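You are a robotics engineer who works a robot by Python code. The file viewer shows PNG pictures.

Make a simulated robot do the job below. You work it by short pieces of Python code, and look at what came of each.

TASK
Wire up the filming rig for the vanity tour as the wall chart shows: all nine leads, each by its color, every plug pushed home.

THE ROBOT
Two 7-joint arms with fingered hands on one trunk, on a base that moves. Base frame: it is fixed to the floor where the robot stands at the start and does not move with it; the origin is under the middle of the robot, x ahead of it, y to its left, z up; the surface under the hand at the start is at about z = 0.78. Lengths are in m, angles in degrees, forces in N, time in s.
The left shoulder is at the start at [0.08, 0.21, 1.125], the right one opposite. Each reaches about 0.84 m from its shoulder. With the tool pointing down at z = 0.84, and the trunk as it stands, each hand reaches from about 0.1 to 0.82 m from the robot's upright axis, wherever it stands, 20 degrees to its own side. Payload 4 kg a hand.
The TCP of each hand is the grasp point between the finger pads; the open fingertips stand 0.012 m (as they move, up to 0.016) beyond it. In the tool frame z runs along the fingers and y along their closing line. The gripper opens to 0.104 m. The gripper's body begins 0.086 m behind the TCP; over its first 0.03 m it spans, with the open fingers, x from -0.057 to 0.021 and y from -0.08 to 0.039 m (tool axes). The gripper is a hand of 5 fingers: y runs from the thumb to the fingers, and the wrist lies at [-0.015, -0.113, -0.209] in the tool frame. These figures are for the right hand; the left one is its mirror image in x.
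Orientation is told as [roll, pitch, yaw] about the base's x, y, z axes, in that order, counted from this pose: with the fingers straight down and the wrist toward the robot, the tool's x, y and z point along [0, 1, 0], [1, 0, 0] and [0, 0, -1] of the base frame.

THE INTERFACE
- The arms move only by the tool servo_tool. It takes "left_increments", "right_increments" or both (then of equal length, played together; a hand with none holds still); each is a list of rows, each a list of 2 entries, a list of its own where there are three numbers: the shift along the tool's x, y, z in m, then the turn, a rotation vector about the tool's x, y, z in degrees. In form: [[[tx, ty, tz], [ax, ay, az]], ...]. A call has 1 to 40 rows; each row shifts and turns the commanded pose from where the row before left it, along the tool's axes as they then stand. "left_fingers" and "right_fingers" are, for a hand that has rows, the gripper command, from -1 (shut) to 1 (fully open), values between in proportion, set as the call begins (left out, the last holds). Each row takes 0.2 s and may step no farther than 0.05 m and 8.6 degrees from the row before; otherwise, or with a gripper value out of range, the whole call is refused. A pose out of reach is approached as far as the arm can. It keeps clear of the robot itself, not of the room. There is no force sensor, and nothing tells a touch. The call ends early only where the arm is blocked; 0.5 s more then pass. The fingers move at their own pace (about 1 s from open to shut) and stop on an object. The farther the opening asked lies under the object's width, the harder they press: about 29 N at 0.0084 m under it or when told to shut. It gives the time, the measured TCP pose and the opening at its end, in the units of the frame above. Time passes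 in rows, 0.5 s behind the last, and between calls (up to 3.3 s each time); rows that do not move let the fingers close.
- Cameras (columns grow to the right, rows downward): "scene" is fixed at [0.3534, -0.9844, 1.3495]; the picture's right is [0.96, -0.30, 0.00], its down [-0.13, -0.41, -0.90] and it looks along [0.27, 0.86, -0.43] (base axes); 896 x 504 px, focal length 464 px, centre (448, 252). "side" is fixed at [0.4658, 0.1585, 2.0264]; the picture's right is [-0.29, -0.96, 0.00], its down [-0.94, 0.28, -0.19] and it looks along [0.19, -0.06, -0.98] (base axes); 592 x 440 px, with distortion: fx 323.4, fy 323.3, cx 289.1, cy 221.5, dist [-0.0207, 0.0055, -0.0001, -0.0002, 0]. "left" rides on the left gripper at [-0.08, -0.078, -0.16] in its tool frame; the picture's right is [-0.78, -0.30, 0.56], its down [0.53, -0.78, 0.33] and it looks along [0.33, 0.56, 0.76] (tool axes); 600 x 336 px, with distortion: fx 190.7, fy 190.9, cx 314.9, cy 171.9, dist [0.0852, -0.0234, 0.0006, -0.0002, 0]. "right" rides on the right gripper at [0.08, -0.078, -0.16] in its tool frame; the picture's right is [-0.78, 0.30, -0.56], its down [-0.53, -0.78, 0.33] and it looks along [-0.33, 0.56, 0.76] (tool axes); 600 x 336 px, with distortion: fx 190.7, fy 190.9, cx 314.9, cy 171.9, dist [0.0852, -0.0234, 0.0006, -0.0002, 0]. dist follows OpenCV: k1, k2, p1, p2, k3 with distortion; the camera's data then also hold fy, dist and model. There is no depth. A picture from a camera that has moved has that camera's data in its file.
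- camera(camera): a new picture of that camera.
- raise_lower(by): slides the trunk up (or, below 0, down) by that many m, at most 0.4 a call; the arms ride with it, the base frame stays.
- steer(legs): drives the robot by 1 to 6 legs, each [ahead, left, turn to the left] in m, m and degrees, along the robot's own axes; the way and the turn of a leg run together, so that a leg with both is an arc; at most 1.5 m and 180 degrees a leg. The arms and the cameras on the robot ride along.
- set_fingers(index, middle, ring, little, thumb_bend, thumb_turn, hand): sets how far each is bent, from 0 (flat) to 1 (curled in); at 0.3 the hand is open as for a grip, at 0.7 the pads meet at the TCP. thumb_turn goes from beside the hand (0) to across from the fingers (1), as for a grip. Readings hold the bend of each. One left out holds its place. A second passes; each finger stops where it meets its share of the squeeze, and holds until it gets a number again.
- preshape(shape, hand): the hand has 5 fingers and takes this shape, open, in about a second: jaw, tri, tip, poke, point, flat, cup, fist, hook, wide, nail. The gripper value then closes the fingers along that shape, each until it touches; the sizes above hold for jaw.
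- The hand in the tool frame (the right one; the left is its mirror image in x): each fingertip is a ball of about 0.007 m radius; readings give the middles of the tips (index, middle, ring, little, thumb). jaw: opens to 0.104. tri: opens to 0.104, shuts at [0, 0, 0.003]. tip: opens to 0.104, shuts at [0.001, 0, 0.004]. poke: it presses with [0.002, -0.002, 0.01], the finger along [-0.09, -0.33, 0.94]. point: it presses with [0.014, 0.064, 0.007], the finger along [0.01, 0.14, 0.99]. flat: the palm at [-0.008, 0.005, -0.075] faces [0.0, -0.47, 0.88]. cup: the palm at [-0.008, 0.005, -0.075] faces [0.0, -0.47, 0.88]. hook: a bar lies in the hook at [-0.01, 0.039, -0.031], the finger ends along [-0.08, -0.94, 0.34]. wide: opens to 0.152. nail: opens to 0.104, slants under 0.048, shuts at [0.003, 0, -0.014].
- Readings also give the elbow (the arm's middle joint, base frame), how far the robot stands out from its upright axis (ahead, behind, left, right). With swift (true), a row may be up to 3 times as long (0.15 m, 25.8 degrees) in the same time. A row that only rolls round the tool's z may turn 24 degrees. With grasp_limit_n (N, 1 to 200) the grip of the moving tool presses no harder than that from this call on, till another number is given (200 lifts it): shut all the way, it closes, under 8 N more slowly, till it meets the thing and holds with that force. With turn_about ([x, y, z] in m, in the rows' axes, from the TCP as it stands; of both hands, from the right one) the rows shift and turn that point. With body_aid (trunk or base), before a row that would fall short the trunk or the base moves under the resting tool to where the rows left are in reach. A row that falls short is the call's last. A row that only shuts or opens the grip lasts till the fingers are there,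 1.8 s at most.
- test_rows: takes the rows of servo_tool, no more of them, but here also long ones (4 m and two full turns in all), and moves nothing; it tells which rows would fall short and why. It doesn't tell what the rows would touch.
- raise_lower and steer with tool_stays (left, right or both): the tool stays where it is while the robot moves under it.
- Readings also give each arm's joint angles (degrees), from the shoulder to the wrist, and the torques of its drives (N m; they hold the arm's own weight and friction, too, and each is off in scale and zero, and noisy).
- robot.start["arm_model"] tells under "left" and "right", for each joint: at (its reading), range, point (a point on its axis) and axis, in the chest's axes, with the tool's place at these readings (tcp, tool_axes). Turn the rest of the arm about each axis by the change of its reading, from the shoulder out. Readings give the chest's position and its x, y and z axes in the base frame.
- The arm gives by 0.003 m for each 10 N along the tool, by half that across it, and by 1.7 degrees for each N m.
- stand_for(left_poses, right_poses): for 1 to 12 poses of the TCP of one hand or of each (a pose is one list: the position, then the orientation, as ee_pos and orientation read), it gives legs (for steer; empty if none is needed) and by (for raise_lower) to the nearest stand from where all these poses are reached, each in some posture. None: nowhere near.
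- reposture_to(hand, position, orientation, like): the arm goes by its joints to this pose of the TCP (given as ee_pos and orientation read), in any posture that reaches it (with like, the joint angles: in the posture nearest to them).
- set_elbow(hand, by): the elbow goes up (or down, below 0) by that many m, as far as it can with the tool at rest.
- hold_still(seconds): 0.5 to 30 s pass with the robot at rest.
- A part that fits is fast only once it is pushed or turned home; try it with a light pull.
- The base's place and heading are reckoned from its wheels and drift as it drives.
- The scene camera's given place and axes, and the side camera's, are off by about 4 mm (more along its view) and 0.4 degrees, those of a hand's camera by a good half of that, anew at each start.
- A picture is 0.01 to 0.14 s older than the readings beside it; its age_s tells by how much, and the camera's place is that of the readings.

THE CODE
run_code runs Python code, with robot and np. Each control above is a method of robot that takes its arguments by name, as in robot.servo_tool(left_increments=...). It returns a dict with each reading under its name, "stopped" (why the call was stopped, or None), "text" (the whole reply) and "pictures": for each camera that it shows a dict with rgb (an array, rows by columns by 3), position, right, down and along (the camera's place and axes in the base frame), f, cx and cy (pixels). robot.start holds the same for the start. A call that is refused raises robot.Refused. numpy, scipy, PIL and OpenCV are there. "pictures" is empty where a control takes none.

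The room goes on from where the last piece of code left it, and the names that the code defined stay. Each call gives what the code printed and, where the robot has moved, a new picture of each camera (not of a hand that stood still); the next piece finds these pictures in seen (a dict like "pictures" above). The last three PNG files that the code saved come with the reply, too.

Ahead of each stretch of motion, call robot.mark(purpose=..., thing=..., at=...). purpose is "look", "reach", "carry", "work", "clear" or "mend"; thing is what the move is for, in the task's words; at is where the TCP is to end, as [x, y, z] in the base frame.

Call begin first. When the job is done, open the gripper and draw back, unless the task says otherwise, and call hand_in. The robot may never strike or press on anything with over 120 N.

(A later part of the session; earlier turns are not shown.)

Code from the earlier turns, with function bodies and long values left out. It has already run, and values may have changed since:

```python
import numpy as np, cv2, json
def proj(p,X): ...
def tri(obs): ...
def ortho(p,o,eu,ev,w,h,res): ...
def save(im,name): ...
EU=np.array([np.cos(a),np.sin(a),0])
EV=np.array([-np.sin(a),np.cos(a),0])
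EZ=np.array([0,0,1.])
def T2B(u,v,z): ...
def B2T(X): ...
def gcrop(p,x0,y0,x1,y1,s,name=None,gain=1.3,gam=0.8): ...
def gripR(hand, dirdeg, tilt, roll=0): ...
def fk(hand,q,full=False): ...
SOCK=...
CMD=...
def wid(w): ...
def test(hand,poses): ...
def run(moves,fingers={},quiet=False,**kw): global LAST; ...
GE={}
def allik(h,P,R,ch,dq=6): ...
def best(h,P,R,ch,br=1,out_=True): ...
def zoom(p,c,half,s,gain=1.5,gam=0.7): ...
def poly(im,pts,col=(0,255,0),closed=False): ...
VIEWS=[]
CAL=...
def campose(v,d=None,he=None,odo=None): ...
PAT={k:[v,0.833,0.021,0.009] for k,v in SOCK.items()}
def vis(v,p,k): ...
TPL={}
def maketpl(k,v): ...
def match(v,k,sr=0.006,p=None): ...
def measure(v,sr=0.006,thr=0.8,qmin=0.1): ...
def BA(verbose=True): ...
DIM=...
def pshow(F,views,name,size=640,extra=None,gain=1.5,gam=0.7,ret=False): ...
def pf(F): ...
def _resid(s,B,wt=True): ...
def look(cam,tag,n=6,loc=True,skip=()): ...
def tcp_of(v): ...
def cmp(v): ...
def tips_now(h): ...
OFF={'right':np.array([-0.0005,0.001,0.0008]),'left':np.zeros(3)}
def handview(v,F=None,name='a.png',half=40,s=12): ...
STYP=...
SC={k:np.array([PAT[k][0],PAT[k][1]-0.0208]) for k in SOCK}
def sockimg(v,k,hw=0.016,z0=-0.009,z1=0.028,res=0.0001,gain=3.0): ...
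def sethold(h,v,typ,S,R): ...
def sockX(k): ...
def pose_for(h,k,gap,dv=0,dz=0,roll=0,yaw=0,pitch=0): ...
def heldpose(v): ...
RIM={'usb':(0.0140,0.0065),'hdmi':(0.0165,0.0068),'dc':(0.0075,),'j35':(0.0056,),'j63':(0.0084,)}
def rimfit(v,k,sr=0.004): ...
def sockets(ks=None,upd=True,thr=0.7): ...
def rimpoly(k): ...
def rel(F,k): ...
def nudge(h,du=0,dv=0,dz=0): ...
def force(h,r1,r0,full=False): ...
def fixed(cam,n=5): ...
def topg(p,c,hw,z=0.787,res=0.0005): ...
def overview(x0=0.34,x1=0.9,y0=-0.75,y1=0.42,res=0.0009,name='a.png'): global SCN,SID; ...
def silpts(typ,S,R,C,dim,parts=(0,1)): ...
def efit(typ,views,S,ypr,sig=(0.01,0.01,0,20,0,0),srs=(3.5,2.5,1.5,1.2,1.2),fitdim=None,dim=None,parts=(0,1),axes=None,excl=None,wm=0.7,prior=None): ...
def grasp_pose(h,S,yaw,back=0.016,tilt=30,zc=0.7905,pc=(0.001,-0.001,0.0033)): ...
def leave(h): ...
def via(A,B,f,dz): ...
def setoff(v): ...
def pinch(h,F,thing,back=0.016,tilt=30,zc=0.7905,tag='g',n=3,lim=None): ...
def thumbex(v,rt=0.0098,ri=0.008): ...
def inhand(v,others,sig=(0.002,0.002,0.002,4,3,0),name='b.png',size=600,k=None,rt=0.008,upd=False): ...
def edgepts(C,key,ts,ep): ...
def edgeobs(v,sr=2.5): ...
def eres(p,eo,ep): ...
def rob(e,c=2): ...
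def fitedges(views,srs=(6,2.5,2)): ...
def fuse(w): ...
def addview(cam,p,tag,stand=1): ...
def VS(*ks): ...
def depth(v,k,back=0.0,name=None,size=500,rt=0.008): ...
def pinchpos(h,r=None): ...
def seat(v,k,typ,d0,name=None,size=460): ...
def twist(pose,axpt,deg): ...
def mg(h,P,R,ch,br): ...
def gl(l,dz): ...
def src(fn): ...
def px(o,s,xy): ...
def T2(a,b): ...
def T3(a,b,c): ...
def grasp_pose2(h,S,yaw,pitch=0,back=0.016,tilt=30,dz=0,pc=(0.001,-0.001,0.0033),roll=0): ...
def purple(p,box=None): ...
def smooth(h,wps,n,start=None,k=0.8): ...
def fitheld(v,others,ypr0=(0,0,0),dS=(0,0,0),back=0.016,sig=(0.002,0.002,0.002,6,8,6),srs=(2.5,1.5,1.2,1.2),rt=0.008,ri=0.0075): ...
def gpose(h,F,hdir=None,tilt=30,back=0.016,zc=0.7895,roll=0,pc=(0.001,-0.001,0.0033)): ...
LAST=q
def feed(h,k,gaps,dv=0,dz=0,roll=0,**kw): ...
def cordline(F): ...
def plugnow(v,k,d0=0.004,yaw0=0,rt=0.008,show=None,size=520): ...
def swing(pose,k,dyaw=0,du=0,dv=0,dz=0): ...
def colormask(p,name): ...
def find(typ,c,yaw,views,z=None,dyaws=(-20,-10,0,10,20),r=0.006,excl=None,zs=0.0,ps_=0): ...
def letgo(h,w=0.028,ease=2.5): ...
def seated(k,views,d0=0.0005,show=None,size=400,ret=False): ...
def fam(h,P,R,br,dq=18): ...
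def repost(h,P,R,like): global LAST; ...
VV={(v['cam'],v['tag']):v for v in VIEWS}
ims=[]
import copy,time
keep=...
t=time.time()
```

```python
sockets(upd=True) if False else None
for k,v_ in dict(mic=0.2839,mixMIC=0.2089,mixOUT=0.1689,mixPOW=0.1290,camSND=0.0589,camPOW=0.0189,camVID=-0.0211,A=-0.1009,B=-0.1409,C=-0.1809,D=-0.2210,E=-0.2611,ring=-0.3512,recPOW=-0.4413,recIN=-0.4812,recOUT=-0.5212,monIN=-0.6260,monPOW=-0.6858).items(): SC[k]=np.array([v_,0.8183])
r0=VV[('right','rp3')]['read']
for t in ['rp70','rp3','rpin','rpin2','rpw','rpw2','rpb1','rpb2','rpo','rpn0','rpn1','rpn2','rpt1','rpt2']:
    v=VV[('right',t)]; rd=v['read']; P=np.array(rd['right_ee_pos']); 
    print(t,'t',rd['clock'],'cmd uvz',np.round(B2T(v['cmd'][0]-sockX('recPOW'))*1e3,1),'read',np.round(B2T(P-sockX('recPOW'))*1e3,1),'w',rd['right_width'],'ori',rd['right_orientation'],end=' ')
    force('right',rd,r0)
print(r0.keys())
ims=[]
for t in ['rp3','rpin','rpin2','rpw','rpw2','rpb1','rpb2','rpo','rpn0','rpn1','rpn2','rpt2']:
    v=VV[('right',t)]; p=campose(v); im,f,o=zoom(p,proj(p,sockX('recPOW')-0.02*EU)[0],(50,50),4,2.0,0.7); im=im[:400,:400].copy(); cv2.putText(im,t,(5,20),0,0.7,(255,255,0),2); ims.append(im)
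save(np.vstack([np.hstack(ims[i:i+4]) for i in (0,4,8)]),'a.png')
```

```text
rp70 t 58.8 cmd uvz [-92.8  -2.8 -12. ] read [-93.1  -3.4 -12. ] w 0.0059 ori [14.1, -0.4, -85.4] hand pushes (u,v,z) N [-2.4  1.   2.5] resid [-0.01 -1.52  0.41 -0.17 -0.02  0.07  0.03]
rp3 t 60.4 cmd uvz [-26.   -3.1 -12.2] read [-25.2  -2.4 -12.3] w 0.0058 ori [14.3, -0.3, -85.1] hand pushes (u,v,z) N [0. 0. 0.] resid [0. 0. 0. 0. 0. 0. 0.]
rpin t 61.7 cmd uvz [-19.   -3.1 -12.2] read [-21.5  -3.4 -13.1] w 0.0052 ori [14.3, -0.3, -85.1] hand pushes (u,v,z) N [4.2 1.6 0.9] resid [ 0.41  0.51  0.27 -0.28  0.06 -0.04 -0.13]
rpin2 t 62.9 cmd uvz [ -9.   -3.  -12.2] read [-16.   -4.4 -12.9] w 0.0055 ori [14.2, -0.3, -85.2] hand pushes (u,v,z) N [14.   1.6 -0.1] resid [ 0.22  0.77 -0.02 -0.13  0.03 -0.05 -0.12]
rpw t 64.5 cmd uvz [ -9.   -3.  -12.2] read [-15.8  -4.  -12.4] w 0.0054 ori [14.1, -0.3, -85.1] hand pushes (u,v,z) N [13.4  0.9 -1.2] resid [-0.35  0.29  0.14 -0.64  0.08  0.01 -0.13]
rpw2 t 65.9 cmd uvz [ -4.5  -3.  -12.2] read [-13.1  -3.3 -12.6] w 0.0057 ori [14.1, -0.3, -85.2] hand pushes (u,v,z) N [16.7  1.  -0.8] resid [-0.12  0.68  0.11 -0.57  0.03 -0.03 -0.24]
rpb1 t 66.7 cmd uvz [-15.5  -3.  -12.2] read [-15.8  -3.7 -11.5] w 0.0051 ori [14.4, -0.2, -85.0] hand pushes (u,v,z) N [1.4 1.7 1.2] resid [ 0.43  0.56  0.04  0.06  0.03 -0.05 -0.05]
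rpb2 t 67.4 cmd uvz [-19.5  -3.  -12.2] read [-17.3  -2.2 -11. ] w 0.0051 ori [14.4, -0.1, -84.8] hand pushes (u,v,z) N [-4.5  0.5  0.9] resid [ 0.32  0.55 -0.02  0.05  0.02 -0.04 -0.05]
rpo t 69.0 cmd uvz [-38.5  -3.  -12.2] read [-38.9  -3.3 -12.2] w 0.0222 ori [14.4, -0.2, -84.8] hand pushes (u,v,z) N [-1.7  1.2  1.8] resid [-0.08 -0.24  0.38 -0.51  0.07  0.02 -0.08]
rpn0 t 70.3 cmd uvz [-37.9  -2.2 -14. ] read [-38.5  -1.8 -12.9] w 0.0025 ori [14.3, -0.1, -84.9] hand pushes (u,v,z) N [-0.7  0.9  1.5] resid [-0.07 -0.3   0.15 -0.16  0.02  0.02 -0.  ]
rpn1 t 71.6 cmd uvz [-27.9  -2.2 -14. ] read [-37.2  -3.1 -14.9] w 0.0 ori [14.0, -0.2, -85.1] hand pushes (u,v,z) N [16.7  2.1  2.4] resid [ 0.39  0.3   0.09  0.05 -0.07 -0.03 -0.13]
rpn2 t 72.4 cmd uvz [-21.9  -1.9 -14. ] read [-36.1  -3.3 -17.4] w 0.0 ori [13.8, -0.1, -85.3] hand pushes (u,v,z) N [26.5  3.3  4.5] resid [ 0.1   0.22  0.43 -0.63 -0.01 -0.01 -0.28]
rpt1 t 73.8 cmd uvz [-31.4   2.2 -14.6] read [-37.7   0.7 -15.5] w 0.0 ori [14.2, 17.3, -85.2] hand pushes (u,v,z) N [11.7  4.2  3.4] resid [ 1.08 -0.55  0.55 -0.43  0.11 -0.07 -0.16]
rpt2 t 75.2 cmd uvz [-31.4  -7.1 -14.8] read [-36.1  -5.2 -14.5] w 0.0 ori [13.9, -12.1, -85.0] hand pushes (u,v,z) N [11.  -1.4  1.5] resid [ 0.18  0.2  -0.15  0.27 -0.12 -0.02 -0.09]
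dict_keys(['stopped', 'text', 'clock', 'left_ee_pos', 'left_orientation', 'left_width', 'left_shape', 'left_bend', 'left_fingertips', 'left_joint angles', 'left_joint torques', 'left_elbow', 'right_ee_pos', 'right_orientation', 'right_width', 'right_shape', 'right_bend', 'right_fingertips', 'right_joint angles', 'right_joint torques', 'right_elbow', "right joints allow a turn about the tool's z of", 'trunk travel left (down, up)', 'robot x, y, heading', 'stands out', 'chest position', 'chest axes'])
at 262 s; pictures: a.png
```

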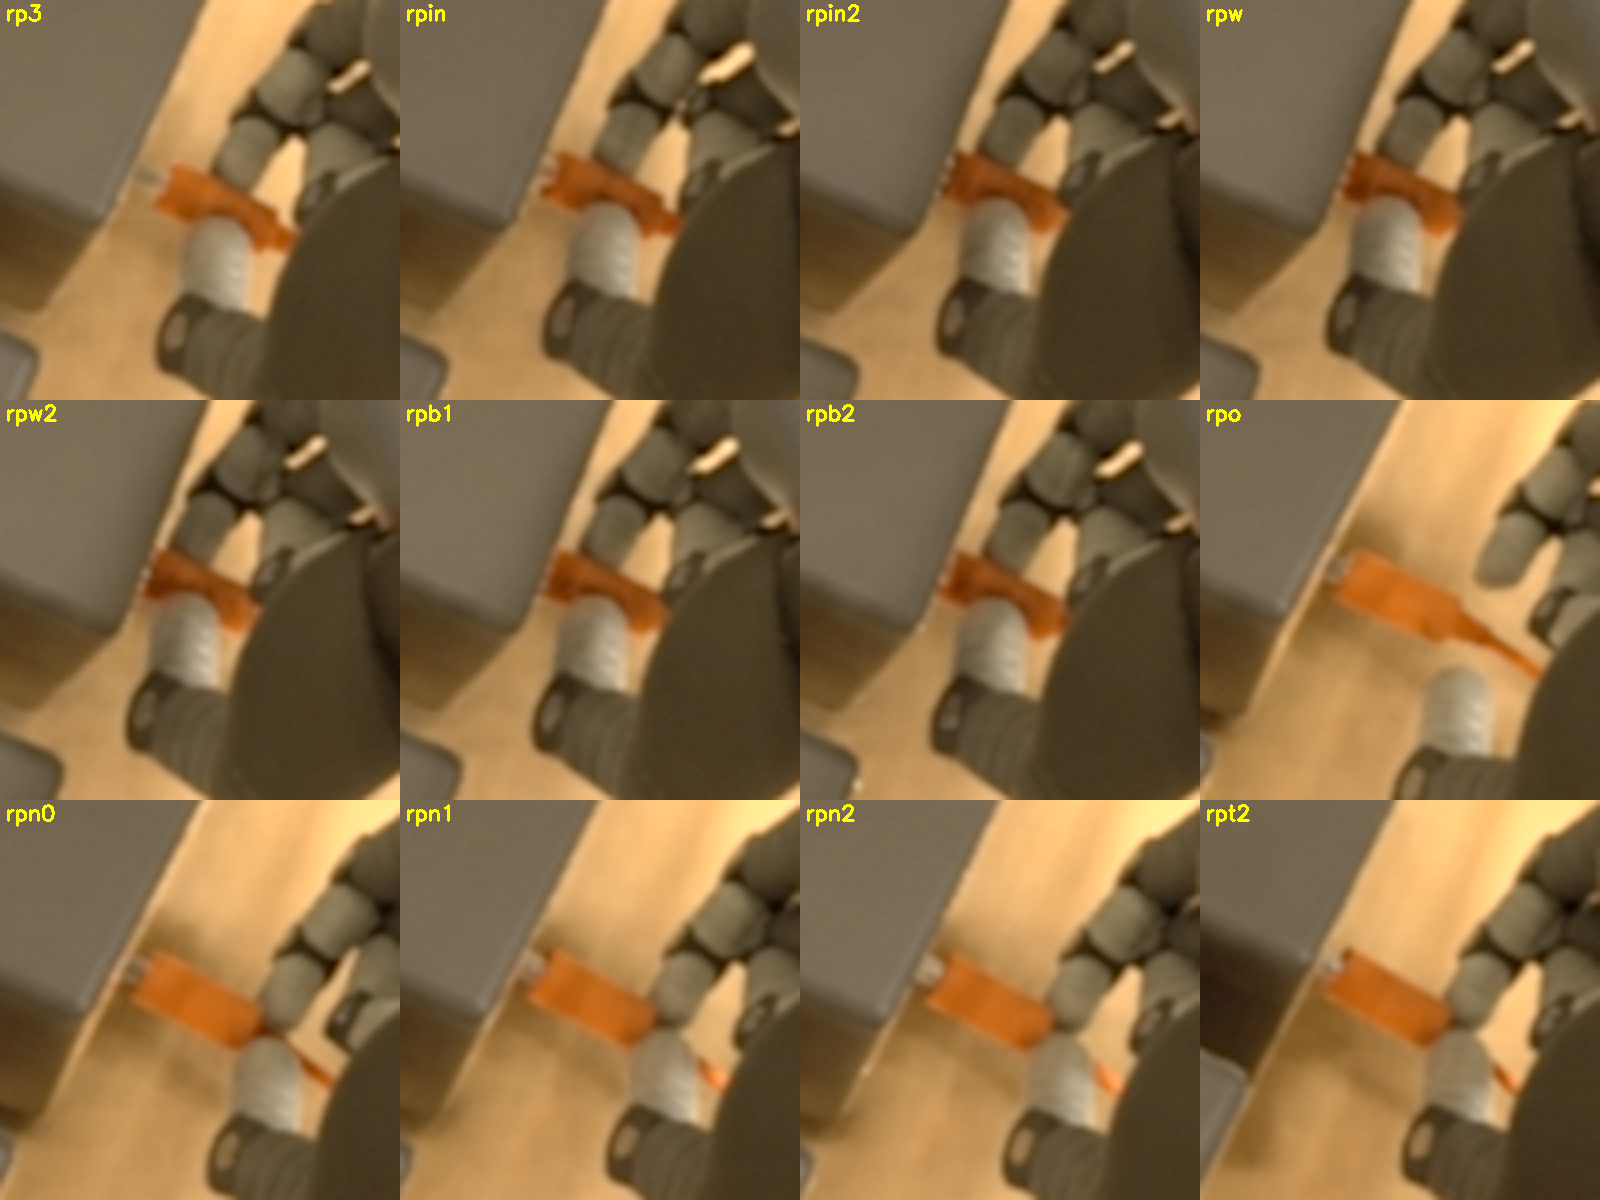

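```python
ims=[]
for key in [('right','b1h'),('right','b1g'),('right','hov3'),('left','mid'),('left','hov3'),('left','wait'),('right','P0'),('left','P0')]:
    v=VV[key]; p=campose(v); X=T2B(0.81,0.019,0.89); d=np.linalg.norm(X-p['position'])
    # virtual pinhole looking at lens
    a=(X-p['position'])/d; r=np.cross(a,EZ); r/=np.linalg.norm(r); dn=np.cross(a,r)
    im=ortho(p,X-r*0.1-dn*0.1,r,dn,400,400,0.0005); im=(255*np.clip(im/255.*2.2,0,1)**0.7).astype(np.uint8).copy(); cv2.putText(im,str(key)+str(np.round(B2T(p['position']),2)),(5,15),0,0.45,(255,255,0),1); ims.append(im)
save(np.vstack([np.hstack(ims[:4]),np.hstack(ims[4:])]),'a.png')
for t in ['rp3','D20']:
    rd=VV[('right',t)]['read']; print(t,rd['right_shape'],rd['right_bend'],rd['right_fingertips'])
print(seen.keys())
```

```text
rp3 nail [0.75, 1.0, 1.0, 1.0, 0.5, 1.0] [[0.0037, 0.0089, -0.0144], [-0.0083, -0.0028, -0.0593], [-0.0249, -0.004, -0.0651], [-0.0379, -0.0054, -0.0711], [0.0033, -0.0134, -0.0151]]
D20 tip [0.65, 1.0, 1.0, 1.0, 0.63, 1.0] [[0.0004, 0.0127, 0.0043], [-0.0091, -0.0022, -0.0592], [-0.0248, -0.0052, -0.0649], [-0.036, -0.0064, -0.0702], [0.0015, -0.0164, 0.0027]]
dict_keys(['scene', 'right', 'left', 'side'])
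at 262 s; pictures: a.png
```

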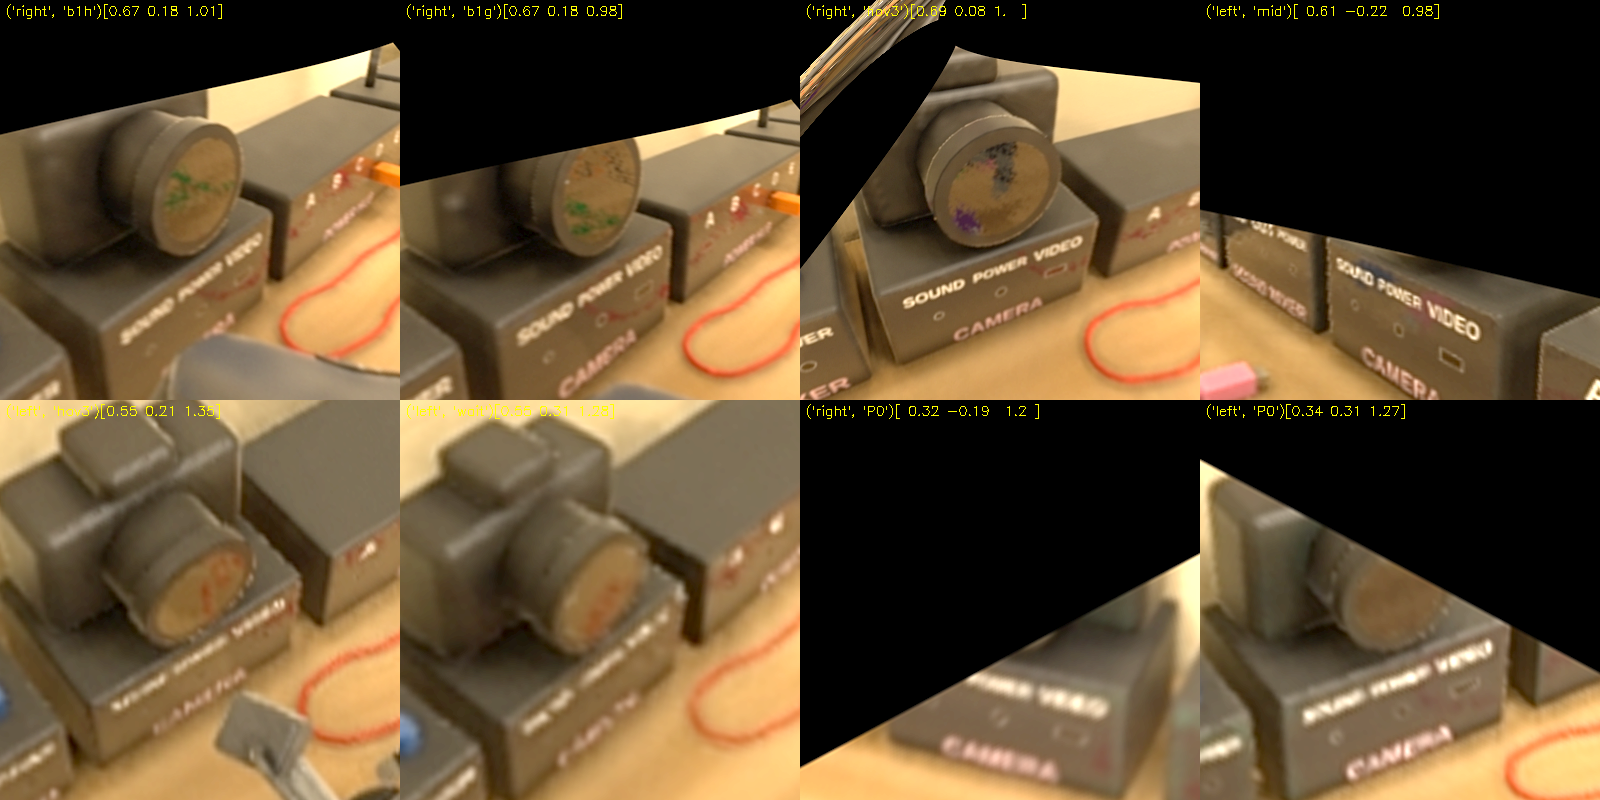

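```python
def vray(key,xy):
    v=VV[key]; p=campose(v); X=T2B(0.81,0.019,0.89); d=np.linalg.norm(X-p['position']); a=(X-p['position'])/d; r=np.cross(a,EZ); r/=np.linalg.norm(r); dn=np.cross(a,r)
    Y=X-r*0.1-dn*0.1+r*xy[0]*0.0005+dn*xy[1]*0.0005; return p,proj(p,Y)[0]
X,e=tri([vray(('right','b1h'),(198,188)),vray(('right','hov3'),(197,187)),vray(('left','hov3'),(201,197)),vray(('left','wait'),(209,199))]); print(B2T(X),e)
t=np.linspace(0,2*np.pi,40); c=B2T(X)
ims=[]
for key in [('right','b1h'),('right','hov3'),('left','hov3'),('left','wait')]:
    v=VV[key]; p=campose(v); im,f,o=zoom(p,proj(p,X+[0.02,0,0.01])[0],(80,80) if key[0]=='right' else (40,40),2.5 if key[0]=='right' else 5,2.2,0.7); im=im[:400,:400].copy()
    if im.shape[0]<400 or im.shape[1]<400: im=cv2.copyMakeBorder(im,0,400-im.shape[0],0,400-im.shape[1],0)
    poly(im,f(proj(p,np.array([T2B(c[0],c[1]+0.033*np.cos(a),c[2]+0.033*np.sin(a)) for a in t]))))
    poly(im,f(proj(p,np.array([T2B(0.855,c[1]+dv,z) for dv,z in [(-0.06,0.852),(-0.06,0.932),(0.06,0.932),(0.06,0.852),(-0.06,0.852)]]))),(0,255,255))
    ims.append(im)
save(np.hstack(ims),'a.png')
SCN=fixed('scene'); gcrop(SCN,330,120,896,504,2.5,'b.png',1.6,0.7)
```

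```text
[0.8042 0.0232 0.9009] [array([2.9, 0.5]), array([2.3, 2.6]), array([-0.2,  0.6]), array([-1.3, -0.6])]
at 262 s; pictures: a.png, b.png
```

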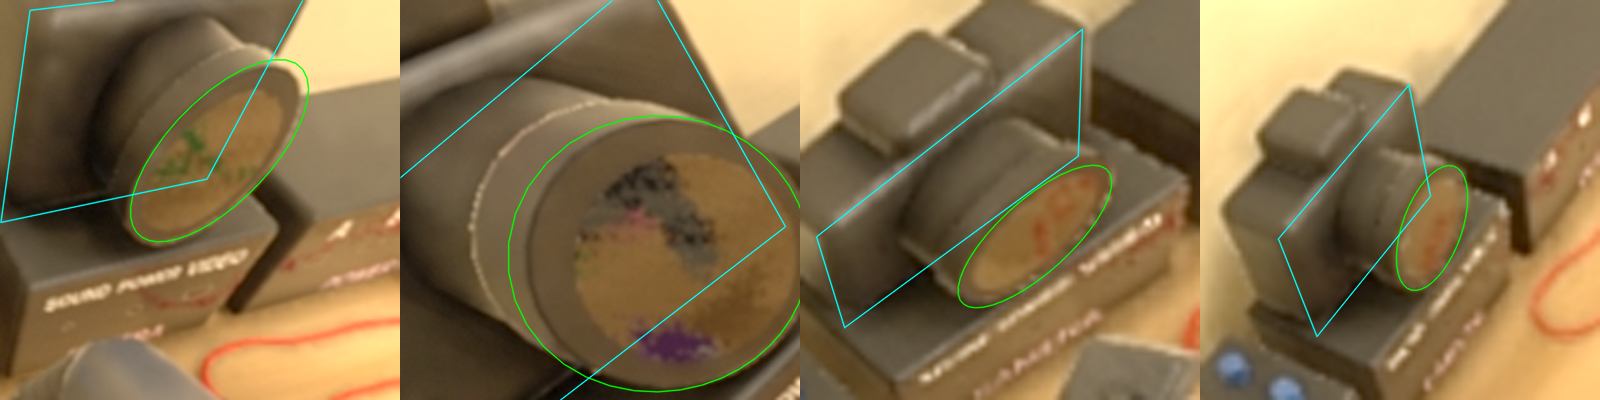

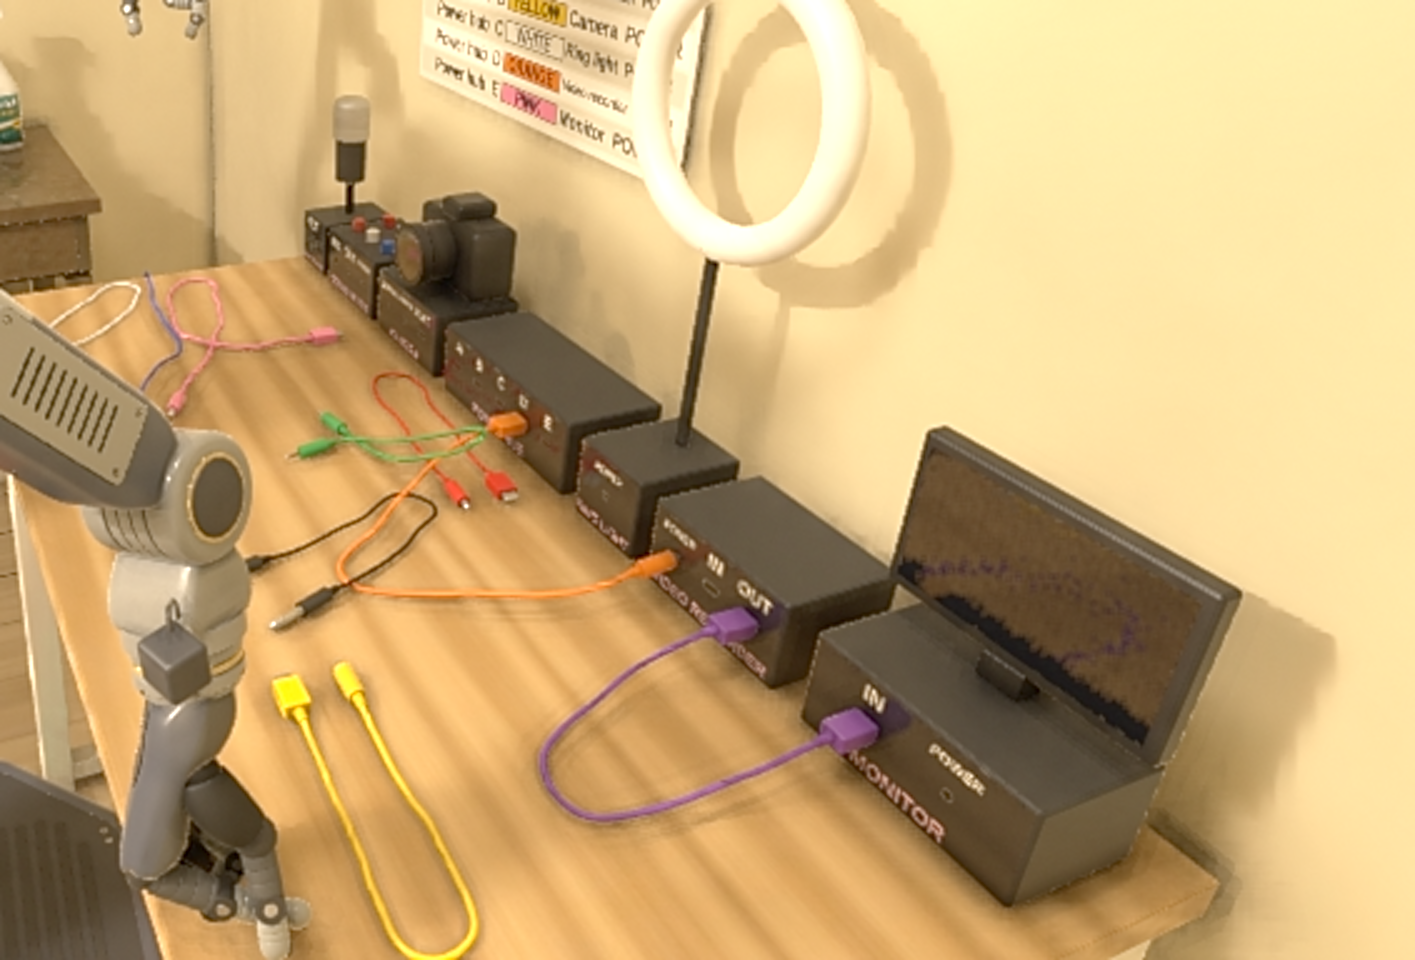

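```python
print(GE['left']['rg'].tolist()); print(GE['right']['rg'].tolist())
ch=np.array(LAST['chest position']); print(ch)
SID=fixed('side'); vL=look('left','w2',loc=True); 
views=[('scene',SCN),('side',SID),('left',campose(vL))]
G1=find('j35',(0.629,-0.099),-174,views,dyaws=(-8,0,8),r=0.004); pf(G1)
G2=find('j35',(0.674,-0.044),102,views,dyaws=(-8,0,8),r=0.004); pf(G2)
save(np.hstack([pshow(G1,views,None,260,ret=True),pshow(G2,views,None,260,ret=True)]),'a.png')
def scan(h,P,tilt=15,dirs=range(-180,180,20),roll=0):
    for d in dirs:
        R=gripR(h,d,tilt,roll); print(h[0],d,'q6>0',mg(h,P,R,ch,1),' q6<0',mg(h,P,R,ch,-1))
scan('right',np.array([0.645,-0.097,0.776])); scan('left',np.array([0.645,-0.097,0.776]))
for k in ['camSND','mixOUT','mic']:
  for h in ['left','right']:
    P=sockX(k)-0.015*EU-[0,0,0.012]; R=gripR(h,4.3,15); print(k,h,mg(h,P,R,ch,1),mg(h,P,R,ch,-1))
```

```text
[[-107.0, 107.0], [-66.0, 124.0], [-147.0, 147.0], [2.0, 147.0], [-164.0, 164.0], [-115.0, 115.0], [-172.0, 172.0]]
[[-107.0, 107.0], [-66.0, 124.0], [-147.0, 147.0], [2.0, 147.0], [-164.0, 164.0], [-115.0, 115.0], [-172.0, 172.0]]
[ 0.2236 -0.0822  1.1992]
loc left w2 ['mixPOW'] rms 0.01 d [-0.1  0.2 -0.2] [0.02 0.02 0.01] sd [0.8  0.75 0.91]
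j35 S [ 0.6299 -0.0983  0.7875] ypr [-170.5    0.     0. ] dim [28.  12.8 12.8 14.   3.5  3.5] sd [0.87 0.62 0.  ] [2.1 0.  0. ] 0.49
j35 S [ 0.6742 -0.0448  0.7875] ypr [105.1   0.    0. ] dim [28.  12.8 12.8 14.   3.5  3.5] sd [0.49 1.11 0.  ] [1.7 0.  0. ] 0.28
r -180 q6>0 47[67, -76, 61, 124]  q6<0 51[67, 104, -61, -56]
r -160 q6>0 45[55, -61, 70, 103]  q6<0 45[55, 119, -70, -77]
r -140 q6>0 35[44, -53, 80, 85]  q6<0 35[44, 127, -80, -95]
r -120 q6>0 26[34, -44, 88, 67]  q6<0 26[34, 136, -88, -113]
r -100 q6>0 20[28, -44, 95, 52]  q6<0 20[28, 136, -95, -128]
r -80 q6>0 16[28, -53, 98, 39]  q6<0 16[28, 127, -98, -141]
r -60 q6>0 17[35, -63, 98, 29]  q6<0 17[35, 117, -98, -151]
r -40 q6>0 19[45, -74, 96, 21]  q6<0 14[45, 93, -101, -158]
r -20 q6>0 21[57, -86, 93, 15]  q6<0 6[57, 87, -96, -165]
r 0 q6>0 21[69, -100, 90, 8]  q6<0 0[69, 92, -82, -171]
r 20 q6>0 21[81, -123, 93, -3]  q6<0 7[81, 34, -106, 165]
r 40 q6>0 22[91, -141, 91, -17]  q6<0 16[91, 23, -99, 150]
r 60 q6>0 15[98, -146, 75, -22]  q6<0 28[98, 13, -86, 133]
r 80 q6>0 5[102, -159, 61, -31]  q6<0 39[102, -1, -71, 91]
r 100 q6>0 -1[101, -166, 50, -86]  q6<0 39[101, 12, -56, 63]
r 120 q6>0 20[97, -143, 43, -142]  q6<0 45[97, 36, -49, 27]
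r 140 q6>0 12[89, -97, 9, -160]  q6<0 57[89, 58, -55, -9]
r 160 q6>0 28[79, -113, 70, 143]  q6<0 57[79, 81, -57, -33]
l -180 q6>0 45[66, -75, 58, 126]  q6<0 52[66, 98, -62, -53]
l -160 q6>0 27[78, -60, 28, 144]  q6<0 57[78, 81, -54, -29]
l -140 q6>0 19[88, -107, 15, -152]  q6<0 57[88, 56, -52, -3]
l -120 q6>0 17[95, -147, 42, -132]  q6<0 51[95, 31, -52, 28]
l -100 q6>0 0[99, -165, 49, -67]  q6<0 45[99, 9, -58, 63]
l -80 q6>0 9[99, -154, 60, -29]  q6<0 41[99, -2, -73, 92]
l -60 q6>0 17[94, -147, 79, -26]  q6<0 28[94, 20, -86, 139]
l -40 q6>0 25[86, -136, 89, -16]  q6<0 17[86, 29, -97, 154]
l -20 q6>0 22[75, -119, 92, -3]  q6<0 7[75, 32, -107, 163]
l 0 q6>0 21[63, -97, 91, 6]  q6<0 0[63, 28, -115, 169]
l 20 q6>0 21[50, -84, 94, 13]  q6<0 4[50, 90, -97, -167]
l 40 q6>0 17[37, -72, 97, 19]  q6<0 11[37, 96, -101, -160]
l 60 q6>0 15[25, -55, 99, 26]  q6<0 15[25, 125, -99, -154]
l 80 q6>0 14[18, -45, 101, 36]  q6<0 14[18, 135, -101, -144]
l 100 q6>0 16[19, -42, 98, 51]  q6<0 16[19, 138, -98, -129]
l 120 q6>0 25[27, -41, 89, 67]  q6<0 25[27, 139, -89, -113]
l 140 q6>0 35[40, -51, 80, 85]  q6<0 34[40, 129, -80, -95]
l 160 q6>0 45[53, -59, 68, 104]  q6<0 44[53, 114, -71, -74]
camSND left 27[65, -116, 86, -19] 17[65, 45, -96, 154]
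camSND right -- --
mixOUT left 29[72, -131, 85, -28] 23[72, 43, -89, 148]
mixOUT right -- --
mic left 27[71, -136, 77, -40] 35[71, 38, -80, 136]
mic right -- --
at 262 s; pictures: a.png
```

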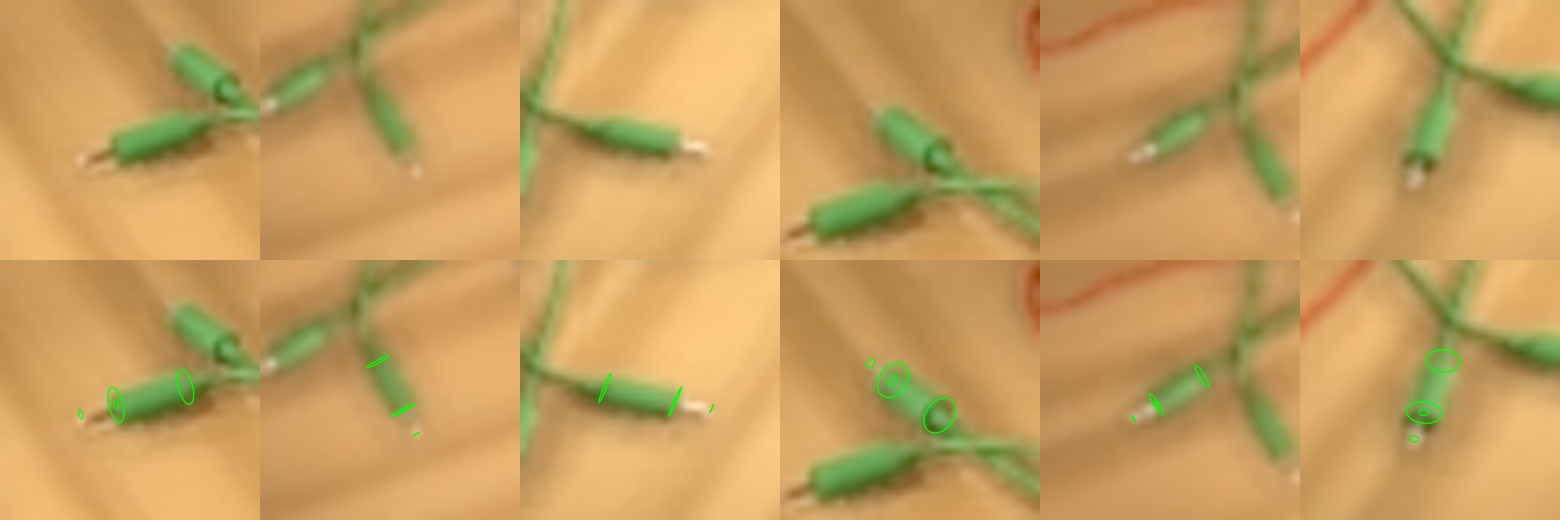

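```python
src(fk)
PCN=(0.0022,-0.002,-0.0137)
Pg,Rg=gpose('left',G1,tilt=15,back=0.017,zc=0.7875,pc=PCN); print(Pg)
q0=np.array(robot.camera(camera='left')['left_joint angles']); print(q0)
def jpath(h,q0,q1,n=11):
    for s in np.linspace(0,1,n):
        q=q0+(q1-q0)*s; P,R,pts,axs=fk(h,q,True); print(np.round(P+ch,3),'cam',np.round(P+R@np.array([-0.08 if h=='left' else 0.08,-0.078,-0.16])+ch,2),'wrist',np.round(pts[5]+ch,2),'elb',np.round(pts[3]+ch,2))
for dz in (0.10,):
    Ph=Pg+[0,0.02,dz]; fam('left',Ph,Rg,1,12)
    b=best('left',Ph,Rg,ch,1); print(b); jpath('left',q0,b[0])
fam('left',Pg,Rg,1,12)
```

```text
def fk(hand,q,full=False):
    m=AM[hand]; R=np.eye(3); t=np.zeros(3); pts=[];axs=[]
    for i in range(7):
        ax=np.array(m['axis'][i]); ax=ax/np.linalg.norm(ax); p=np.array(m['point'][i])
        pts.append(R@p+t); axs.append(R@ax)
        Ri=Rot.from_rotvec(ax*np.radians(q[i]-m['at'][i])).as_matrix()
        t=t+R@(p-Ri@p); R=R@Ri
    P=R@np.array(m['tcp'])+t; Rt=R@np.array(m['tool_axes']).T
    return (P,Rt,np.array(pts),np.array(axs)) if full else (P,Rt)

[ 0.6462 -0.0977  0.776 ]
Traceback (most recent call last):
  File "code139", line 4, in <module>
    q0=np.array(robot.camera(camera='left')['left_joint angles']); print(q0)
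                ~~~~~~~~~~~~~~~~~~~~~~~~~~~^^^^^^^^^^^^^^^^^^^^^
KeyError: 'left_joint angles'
at 262 s; pictures: none, as the robot has not moved
```

```python
q0=np.array(LAST['left_joint angles']); print(q0)
def jpath(h,q0,q1,n=11):
    for s in np.linspace(0,1,n):
        q=q0+(q1-q0)*s; P,R,pts,axs=fk(h,q,True); print(np.round(P+ch,3),'cam',np.round(P+R@np.array([-0.08 if h=='left' else 0.08,-0.078,-0.16])+ch,2),'wrist',np.round(pts[5]+ch,2),'elb',np.round(pts[3]+ch,2))
for dz in (0.10,):
    Ph=Pg+[0,0.02,dz]; fam('left',Ph,Rg,1,12)
    b=best('left',Ph,Rg,ch,1); print(b); jpath('left',q0,b[0])
fam('left',Pg,Rg,1,12)
print(vL['read'].keys())
```

```text
[ 88.9  79.6 -57.   83.5 111.9 -99.6 -22.5]
[-56  72  96  83 139 107  77] [ 0.45 -0.12  1.11] 7
[-56  61  84  83 154 113  87] [ 0.43 -0.1   1.05] 1
[-53  83 108  83 124  99  70] [ 0.46 -0.12  1.17] 15
[-53  52  72  83 169 116  97] [ 0.43 -0.07  1.01] -4
[-49  93 120  83 112  89  65] [ 0.48 -0.11  1.22] 25
[ -49   44   60   83 -178  117  106] [ 0.42 -0.04  0.98] -14
[-43 101 132  83 101  80  62] [ 0.51 -0.08  1.27] 15
[ -43   39   48   83 -167  116  113] [ 0.42 -0.01  0.96] -3
[-36 107 144  83  91  71  61] [ 0.52 -0.05  1.3 ] 3
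[ -36   35   36   83 -158  114  119] [0.42 0.02 0.95] 0
[ -28   33   24   83 -151  112  124] [0.43 0.05 0.94] 2
[ -20   31   12   83 -144  110  128] [0.43 0.08 0.93] 5
[ -12   31    0   83 -138  107  132] [0.44 0.1  0.93] 7
[  -3   31  -12   83 -132  104  135] [0.44 0.12 0.93] 10
[   5   33  -24   83 -127  101  138] [0.45 0.15 0.94] 14
[  12  107 -144   83    9   34   98] [0.57 0.2  1.3 ] 3
[  12   35  -36   83 -121   97  141] [0.46 0.17 0.95] 18
[  19  101 -132   83  -15   34  115] [0.57 0.24 1.27] 15
[  19   39  -48   83 -114   91  143] [0.47 0.2  0.96] 23
[  25   93 -120   83  -39   39  130] [0.56 0.27 1.22] 27
[  25   44  -60   83 -107   85  146] [0.48 0.23 0.98] 26
[  30   83 -108   83  -58   47  140] [0.55 0.29 1.17] 31
[ 30  52 -72  83 -98  77 147] [0.49 0.26 1.01] 24
[ 32  72 -96  83 -74  57 146] [0.53 0.3  1.11] 26
[ 32  61 -84  83 -87  68 148] [0.51 0.28 1.05] 24
(array([  27.8431,   87.8062, -114.    ,   83.4605,  -49.04  ,   42.6528,  135.7675]), array([0.5583, 0.2835, 1.1968]), np.float64(33.0))
[0.598 0.329 1.102] cam [0.52 0.35 1.28] wrist [0.54 0.46 1.29] elb [0.29 0.42 1.13]
[0.676 0.341 1.069] cam [0.6  0.32 1.25] wrist [0.59 0.42 1.27] elb [0.32 0.42 1.14]
[0.752 0.352 1.052] cam [0.67 0.29 1.22] wrist [0.63 0.38 1.25] elb [0.35 0.42 1.15]
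[0.823 0.344 1.057] cam [0.72 0.25 1.2 ] wrist [0.66 0.34 1.23] elb [0.38 0.41 1.15]
[0.885 0.304 1.077] cam [0.76 0.21 1.19] wrist [0.69 0.3  1.21] elb [0.41 0.4  1.16]
[0.924 0.225 1.099] cam [0.76 0.15 1.18] wrist [0.7  0.25 1.19] elb [0.44 0.39 1.17]
[0.928 0.117 1.103] cam [0.74 0.09 1.16] wrist [0.71 0.2  1.16] elb [0.47 0.38 1.17]
[0.889 0.006 1.077] cam [0.71 0.05 1.13] wrist [0.72 0.16 1.14] elb [0.49 0.36 1.18]
[ 0.814 -0.076  1.02 ] cam [0.66 0.02 1.11] wrist [0.71 0.12 1.12] elb [0.52 0.33 1.18]
[ 0.724 -0.106  0.947] cam [0.63 0.   1.08] wrist [0.71 0.08 1.1 ] elb [0.54 0.31 1.19]
[ 0.646 -0.078  0.876] cam [ 0.6  -0.01  1.05] wrist [0.7  0.05 1.07] elb [0.56 0.28 1.2 ]
[-56  58  96  71 153  97  81] [ 0.43 -0.09  1.04] 10
[-56  49  84  71 166 100  89] [ 0.41 -0.07  1.  ] -2
[-54  67 108  71 140  91  73] [ 0.45 -0.11  1.09] 23
[-54  42  72  71 178 101  97] [ 0.4  -0.04  0.97] -14
[-50  75 120  71 126  84  67] [ 0.48 -0.11  1.13] 27
[ -50   36   60   71 -172  100  103] [ 0.4  -0.01  0.95] -7
[-44  83 132  71 114  76  62] [ 0.51 -0.09  1.18] 15
[ -44   32   48   71 -164   99  108] [0.4  0.01 0.94] 0
[-38  89 144  71 103  68  59] [ 0.53 -0.07  1.21] 3
[ -38   29   36   71 -157   98  113] [0.4  0.04 0.93] 7
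[ -30   27   24   71 -151   96  116] [0.4  0.06 0.92] 13
[ -22   26   12   71 -146   94  119] [0.4  0.08 0.92] 18
[ -15   25    0   71 -141   92  122] [0.41 0.1  0.92] 23
[  -7   26  -12   71 -136   90  125] [0.41 0.12 0.92] 25
[   1   27  -24   71 -131   87  127] [0.42 0.14 0.92] 28
[   8   89 -144   71    4   30   95] [0.6  0.18 1.21] 3
[   9   29  -36   71 -125   84  130] [0.43 0.16 0.93] 31
[  15   83 -132   71  -24   31  113] [0.59 0.22 1.18] 15
[  15   32  -48   71 -119   80  132] [0.44 0.18 0.94] 34
[  21   75 -120   71  -48   36  126] [0.57 0.25 1.13] 27
[  21   36  -60   71 -113   75  134] [0.45 0.2  0.95] 37
[  25   67 -108   71  -67   44  134] [0.55 0.26 1.09] 37
[  25   42  -72   71 -104   69  136] [0.47 0.23 0.97] 35
[ 27  58 -96  71 -82  53 138] [0.52 0.26 1.04] 34
[ 27  49 -84  71 -94  62 138] [0.49 0.25 1.  ] 34
dict_keys(['stopped', 'text', 'clock', 'left_ee_pos', 'left_orientation', 'left_width', 'left_shape', 'left_bend', 'left_fingertips', 'left_joint angles', 'left_joint torques', 'left_elbow', 'right_ee_pos', 'right_orientation', 'right_width', 'right_shape', 'right_bend', 'right_fingertips', 'right_joint angles', 'right_joint torques', 'right_elbow', "right joints allow a turn about the tool's z of", 'trunk travel left (down, up)', 'robot x, y, heading', 'stands out', 'chest position', 'chest axes'])
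at 262 s; pictures: none, as the robot has not moved
```

```python
def jp(h,q0,q1,n=15): return np.array([fk(h,q0+(q1-q0)*s)[0]+ch for s in np.linspace(0,1,n)])
def segd(X,A,B):
    t=np.clip((X-A)@(B-A)/max((B-A)@(B-A),1e-9),0,1); return np.linalg.norm(X-A-t[:,None]*(B-A),axis=1)
Pb=Pg+[0,0.0,0.09]; QB=[x[0] for x in allik('left',Pb,Rg,ch,12) if x[0][5]>0 and x[0][2]<-60 and x[2]>14]
res=[]
for x in (0.48,0.54,0.60):
 for y in (-0.03,0.05,0.13):
  for z in (0.90,0.96,1.02):
   for d in (-170,-150,-130):
    for tl,ro in ((15,0),(5,15),(15,-20),(15,20)):
     P=np.array([x,y,z]); R=gripR('left',d,tl,ro); s=[q for q in allik('left',P,R,ch,24) if q[0][5]<0 and q[0][2]==-72 and q[2]>5]
     if not s: continue
     qa=s[0][0]
     for qb in QB[::2]:
        X=jp('left',qa,qb,9); L=np.linalg.norm(np.diff(X,axis=0),axis=1).sum()+np.linalg.norm(P-CMD['left'][0])
        res.append((L,X[:,0].max(),segd(X,P,Pb).max(),X[:,2].min(),(x,y,z,d,tl,ro),np.round(qa),np.round(qb)))
for r in sorted(res,key=lambda r:r[0]+r[1])[:14]: print(np.round(r[:4],3),*r[4:])
```

```text
[0.704 0.693 0.09  0.866] (0.6, -0.03, 0.96, -130, 15, 20) [ 71.   7. -72. 128.  48. -84. -18.] [  16.   99. -132.   81.  -16.   33.  117.]
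[0.684 0.722 0.094 0.866] (0.6, 0.05, 0.96, -130, 5, 15) [ 81.  16. -72. 131.  52. -89. -22.] [  16.   99. -132.   81.  -16.   33.  117.]
[0.714 0.692 0.114 0.866] (0.6, -0.03, 1.02, -130, 15, 20) [ 63.  38. -72. 131.  60. -73.   9.] [  16.   99. -132.   81.  -16.   33.  117.]
[0.73  0.678 0.086 0.866] (0.54, -0.03, 0.96, -150, 5, 15) [ 69.   8. -72. 134.  51. -97. -29.] [  16.   99. -132.   81.  -16.   33.  117.]
[0.7   0.714 0.102 0.866] (0.54, 0.05, 1.02, -130, 15, 20) [ 95.  27. -72. 138.  79. -90. -11.] [  16.   99. -132.   81.  -16.   33.  117.]
[0.737 0.679 0.115 0.866] (0.6, -0.03, 0.96, -130, 5, 15) [ 59.  13. -72. 132.  34. -84.  -8.] [  16.   99. -132.   81.  -16.   33.  117.]
[0.69  0.727 0.124 0.866] (0.6, 0.05, 1.02, -130, 5, 15) [ 76.  49. -72. 133.  69. -76.   4.] [  16.   99. -132.   81.  -16.   33.  117.]
[0.734 0.683 0.133 0.866] (0.6, -0.03, 1.02, -130, 5, 15) [ 53.  48. -72. 134.  50. -79.  22.] [  16.   99. -132.   81.  -16.   33.  117.]
[0.741 0.681 0.119 0.866] (0.54, -0.03, 1.02, -150, 5, 15) [ 62.  46. -72. 136.  72. -79.   0.] [  16.   99. -132.   81.  -16.   33.  117.]
[0.689 0.737 0.102 0.866] (0.6, 0.05, 0.96, -130, 15, 20) [ 88.  15. -72. 124.  66. -88. -26.] [  16.   99. -132.   81.  -16.   33.  117.]
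[0.69  0.74  0.12  0.866] (0.6, 0.05, 1.02, -130, 15, 20) [ 82.  42. -72. 128.  80. -75.  -7.] [  16.   99. -132.   81.  -16.   33.  117.]
[0.757 0.678 0.117 0.866] (0.54, -0.03, 0.96, -130, 15, 0) [ 54.  30. -72. 133.  49. -96.  16.] [  16.   99. -132.   81.  -16.   33.  117.]
[0.736 0.698 0.074 0.866] (0.54, -0.03, 0.96, -150, 15, 20) [ 76.   9. -72. 127.  65. -97. -31.] [  16.   99. -132.   81.  -16.   33.  117.]
[0.722 0.714 0.108 0.866] (0.6, -0.03, 0.96, -150, 5, 15) [ 60.  31. -72. 122.  63. -79. -19.] [  16.   99. -132.   81.  -16.   33.  117.]
at 262 s; pictures: none, as the robot has not moved
```

```python
robot.mark(purpose='reach',thing='green lead, first plug',at=Pg.tolist())
r=robot.preshape(shape='nail',hand='left')
A=(np.array([0.56,0.02,0.99]),gripR('left',-140,12,15))
ps=smooth('left',[A],10); print(test('left',ps))
r=run({'left':ps},{'left':wid(0.028)})
qa=np.array(r['left_joint angles']); ch=np.array(r['chest position'])
for qb in QB:
    X=jp('left',qa,qb,15); print(np.round(qb),'maxx %.3f dev %.3f minz %.3f'%(X[:,0].max(),segd(X,A[0],Pb).max(),X[:,2].min()),np.round(X[X[:,0].argmax()],3))
```

```text
every row is in reach
left fingertips at the last pose, as now bent (base frame): [[0.596, -0.024, 1.003], [0.565, 0.044, 1.032], [0.575, 0.058, 1.035], [0.583, 0.067, 1.039], [0.524, 0.063, 0.973]]
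left t 266.1 stop None pos [0.5598 0.0194 0.99  ] err mm [-0.2 -0.6  0. ] rot err [0.32 0.4  0.17] w 0.0283
   q [83.4, 48.9, -84.9, 131.7, 79.0, -69.8, -7.2] elbow [0.3079, 0.3533, 1.0026] chest [0.2229, -0.0824, 1.2002] tips [-0.0019, 0.0208, -0.0134] [-0.0027, -0.0216, -0.0144]
[  16.   99. -132.   81.  -16.   33.  117.] maxx 0.708 dev 0.090 minz 0.867 [ 0.708 -0.071  0.934]
[  22.   91. -120.   81.  -40.   38.  132.] maxx 0.742 dev 0.147 minz 0.867 [ 0.742 -0.067  0.986]
[  26.   81. -108.   81.  -60.   46.  142.] maxx 0.763 dev 0.195 minz 0.867 [ 0.763 -0.062  1.038]
[ 29.  70. -96.  81. -76.  56. 147.] maxx 0.776 dev 0.232 minz 0.867 [ 0.776 -0.024  1.077]
[ 29.  60. -84.  81. -89.  66. 149.] maxx 0.782 dev 0.261 minz 0.867 [ 0.782 -0.016  1.119]
[ 26.  51. -72.  81. -99.  75. 148.] maxx 0.784 dev 0.283 minz 0.867 [ 0.784 -0.009  1.156]
at 266 s; pictures: scene, left, side
```

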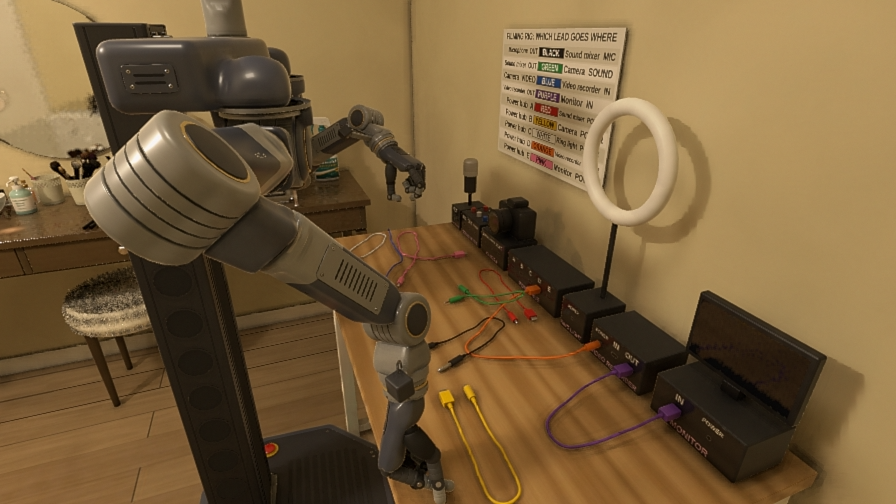

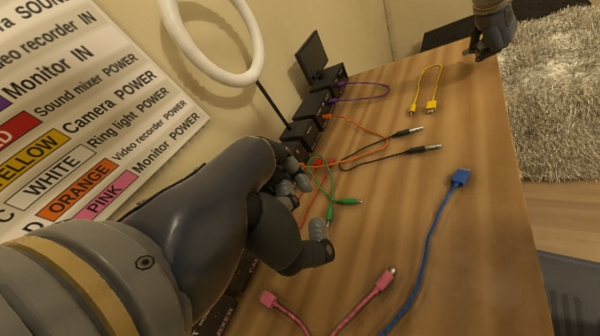

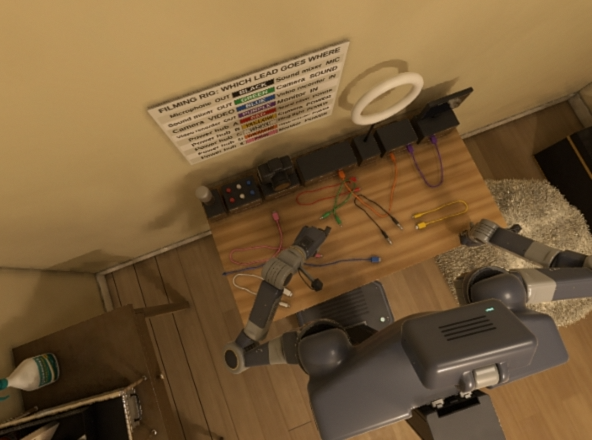

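```python
vA=look('left','gA'); cmp(vA)
Pb=Pg+[0,0,0.07]
s=[x for x in allik('left',Pb,Rg,ch,6) if x[0][5]>0 and x[0][2]==-126][0]; print(s)
X=jp('left',qa,s[0],15); print(np.round(X,3))
```

```text
loc left gA ['recPOW', 'recIN', 'monPOW'] rms 0.11 d [-0.1  0.3 -0.1] [-0.03  0.    0.  ] sd [0.85 0.85 0.82]
vision-cmd [ 0.1 -0.2 -1.3] [0.3  0.24 0.26] read-cmd [-0.2 -0.6  0. ] cam-cmd [ 0.1 -0.4 -1.3] fk-cmd [-1.6 -0.1  1. ]
(array([  19.1599,   91.1504, -126.    ,   79.3671,  -31.0354,   34.2876,  124.2952]), array([0.5786, 0.2407, 1.2189]), np.float64(21.0))
[[ 0.559  0.02   0.991]
 [ 0.595  0.017  0.979]
 [ 0.629  0.012  0.969]
 [ 0.661  0.004  0.961]
 [ 0.688 -0.008  0.957]
 [ 0.71  -0.024  0.955]
 [ 0.725 -0.045  0.954]
 [ 0.73  -0.069  0.952]
 [ 0.728 -0.093  0.947]
 [ 0.717 -0.115  0.939]
 [ 0.7   -0.132  0.925]
 [ 0.681 -0.14   0.906]
 [ 0.663 -0.137  0.885]
 [ 0.65  -0.122  0.864]
 [ 0.646 -0.098  0.846]]
at 266 s; pictures: none, as the robot has not moved
```

```python
r=repost('left',Pb,Rg,np.round(s[0],1))
v=look('left','g1h',loc=False); cmp(v)
SCN=fixed('scene')
G1=efit('j35',[('left',campose(v)),('scene',SCN),('left',campose(vA))],G1['S'],G1['ypr'],sig=(0.004,0.004,0.001,6,4,0)); pf(G1)
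pshow(G1,[('left',campose(v)),('scene',SCN),('left',campose(vA))],'a.png',420)
```

```text
left t 269.8 stop None pos [ 0.6446 -0.0972  0.8472] err mm [-1.6  0.5  1.2] rot err [0.2  0.03 0.03] w 0.0284
   q [18.8, 92.6, -127.3, 80.4, -28.8, 33.2, 123.4] elbow [0.58, 0.2385, 1.2283] chest [0.2244, -0.0828, 1.1992] tips [-0.0019, 0.0208, -0.0134] [-0.0027, -0.0216, -0.0144]
vision-cmd [-1.2 -0.1 -0.8] [0.15 0.07 0.02] read-cmd [-1.6  0.5  1.2] cam-cmd [-1.2 -0.1 -0.8] fk-cmd [-1.2 -0.3  0.9]
j35 S [ 0.6291 -0.0997  0.786 ] ypr [-170.4    1.1    0. ] dim [28.  12.8 12.8 14.   3.5  3.5] sd [0.4  0.24 0.43] [0.9 1.7 0. ] 0.33
at 270 s; pictures: scene, left, side, a.png
```

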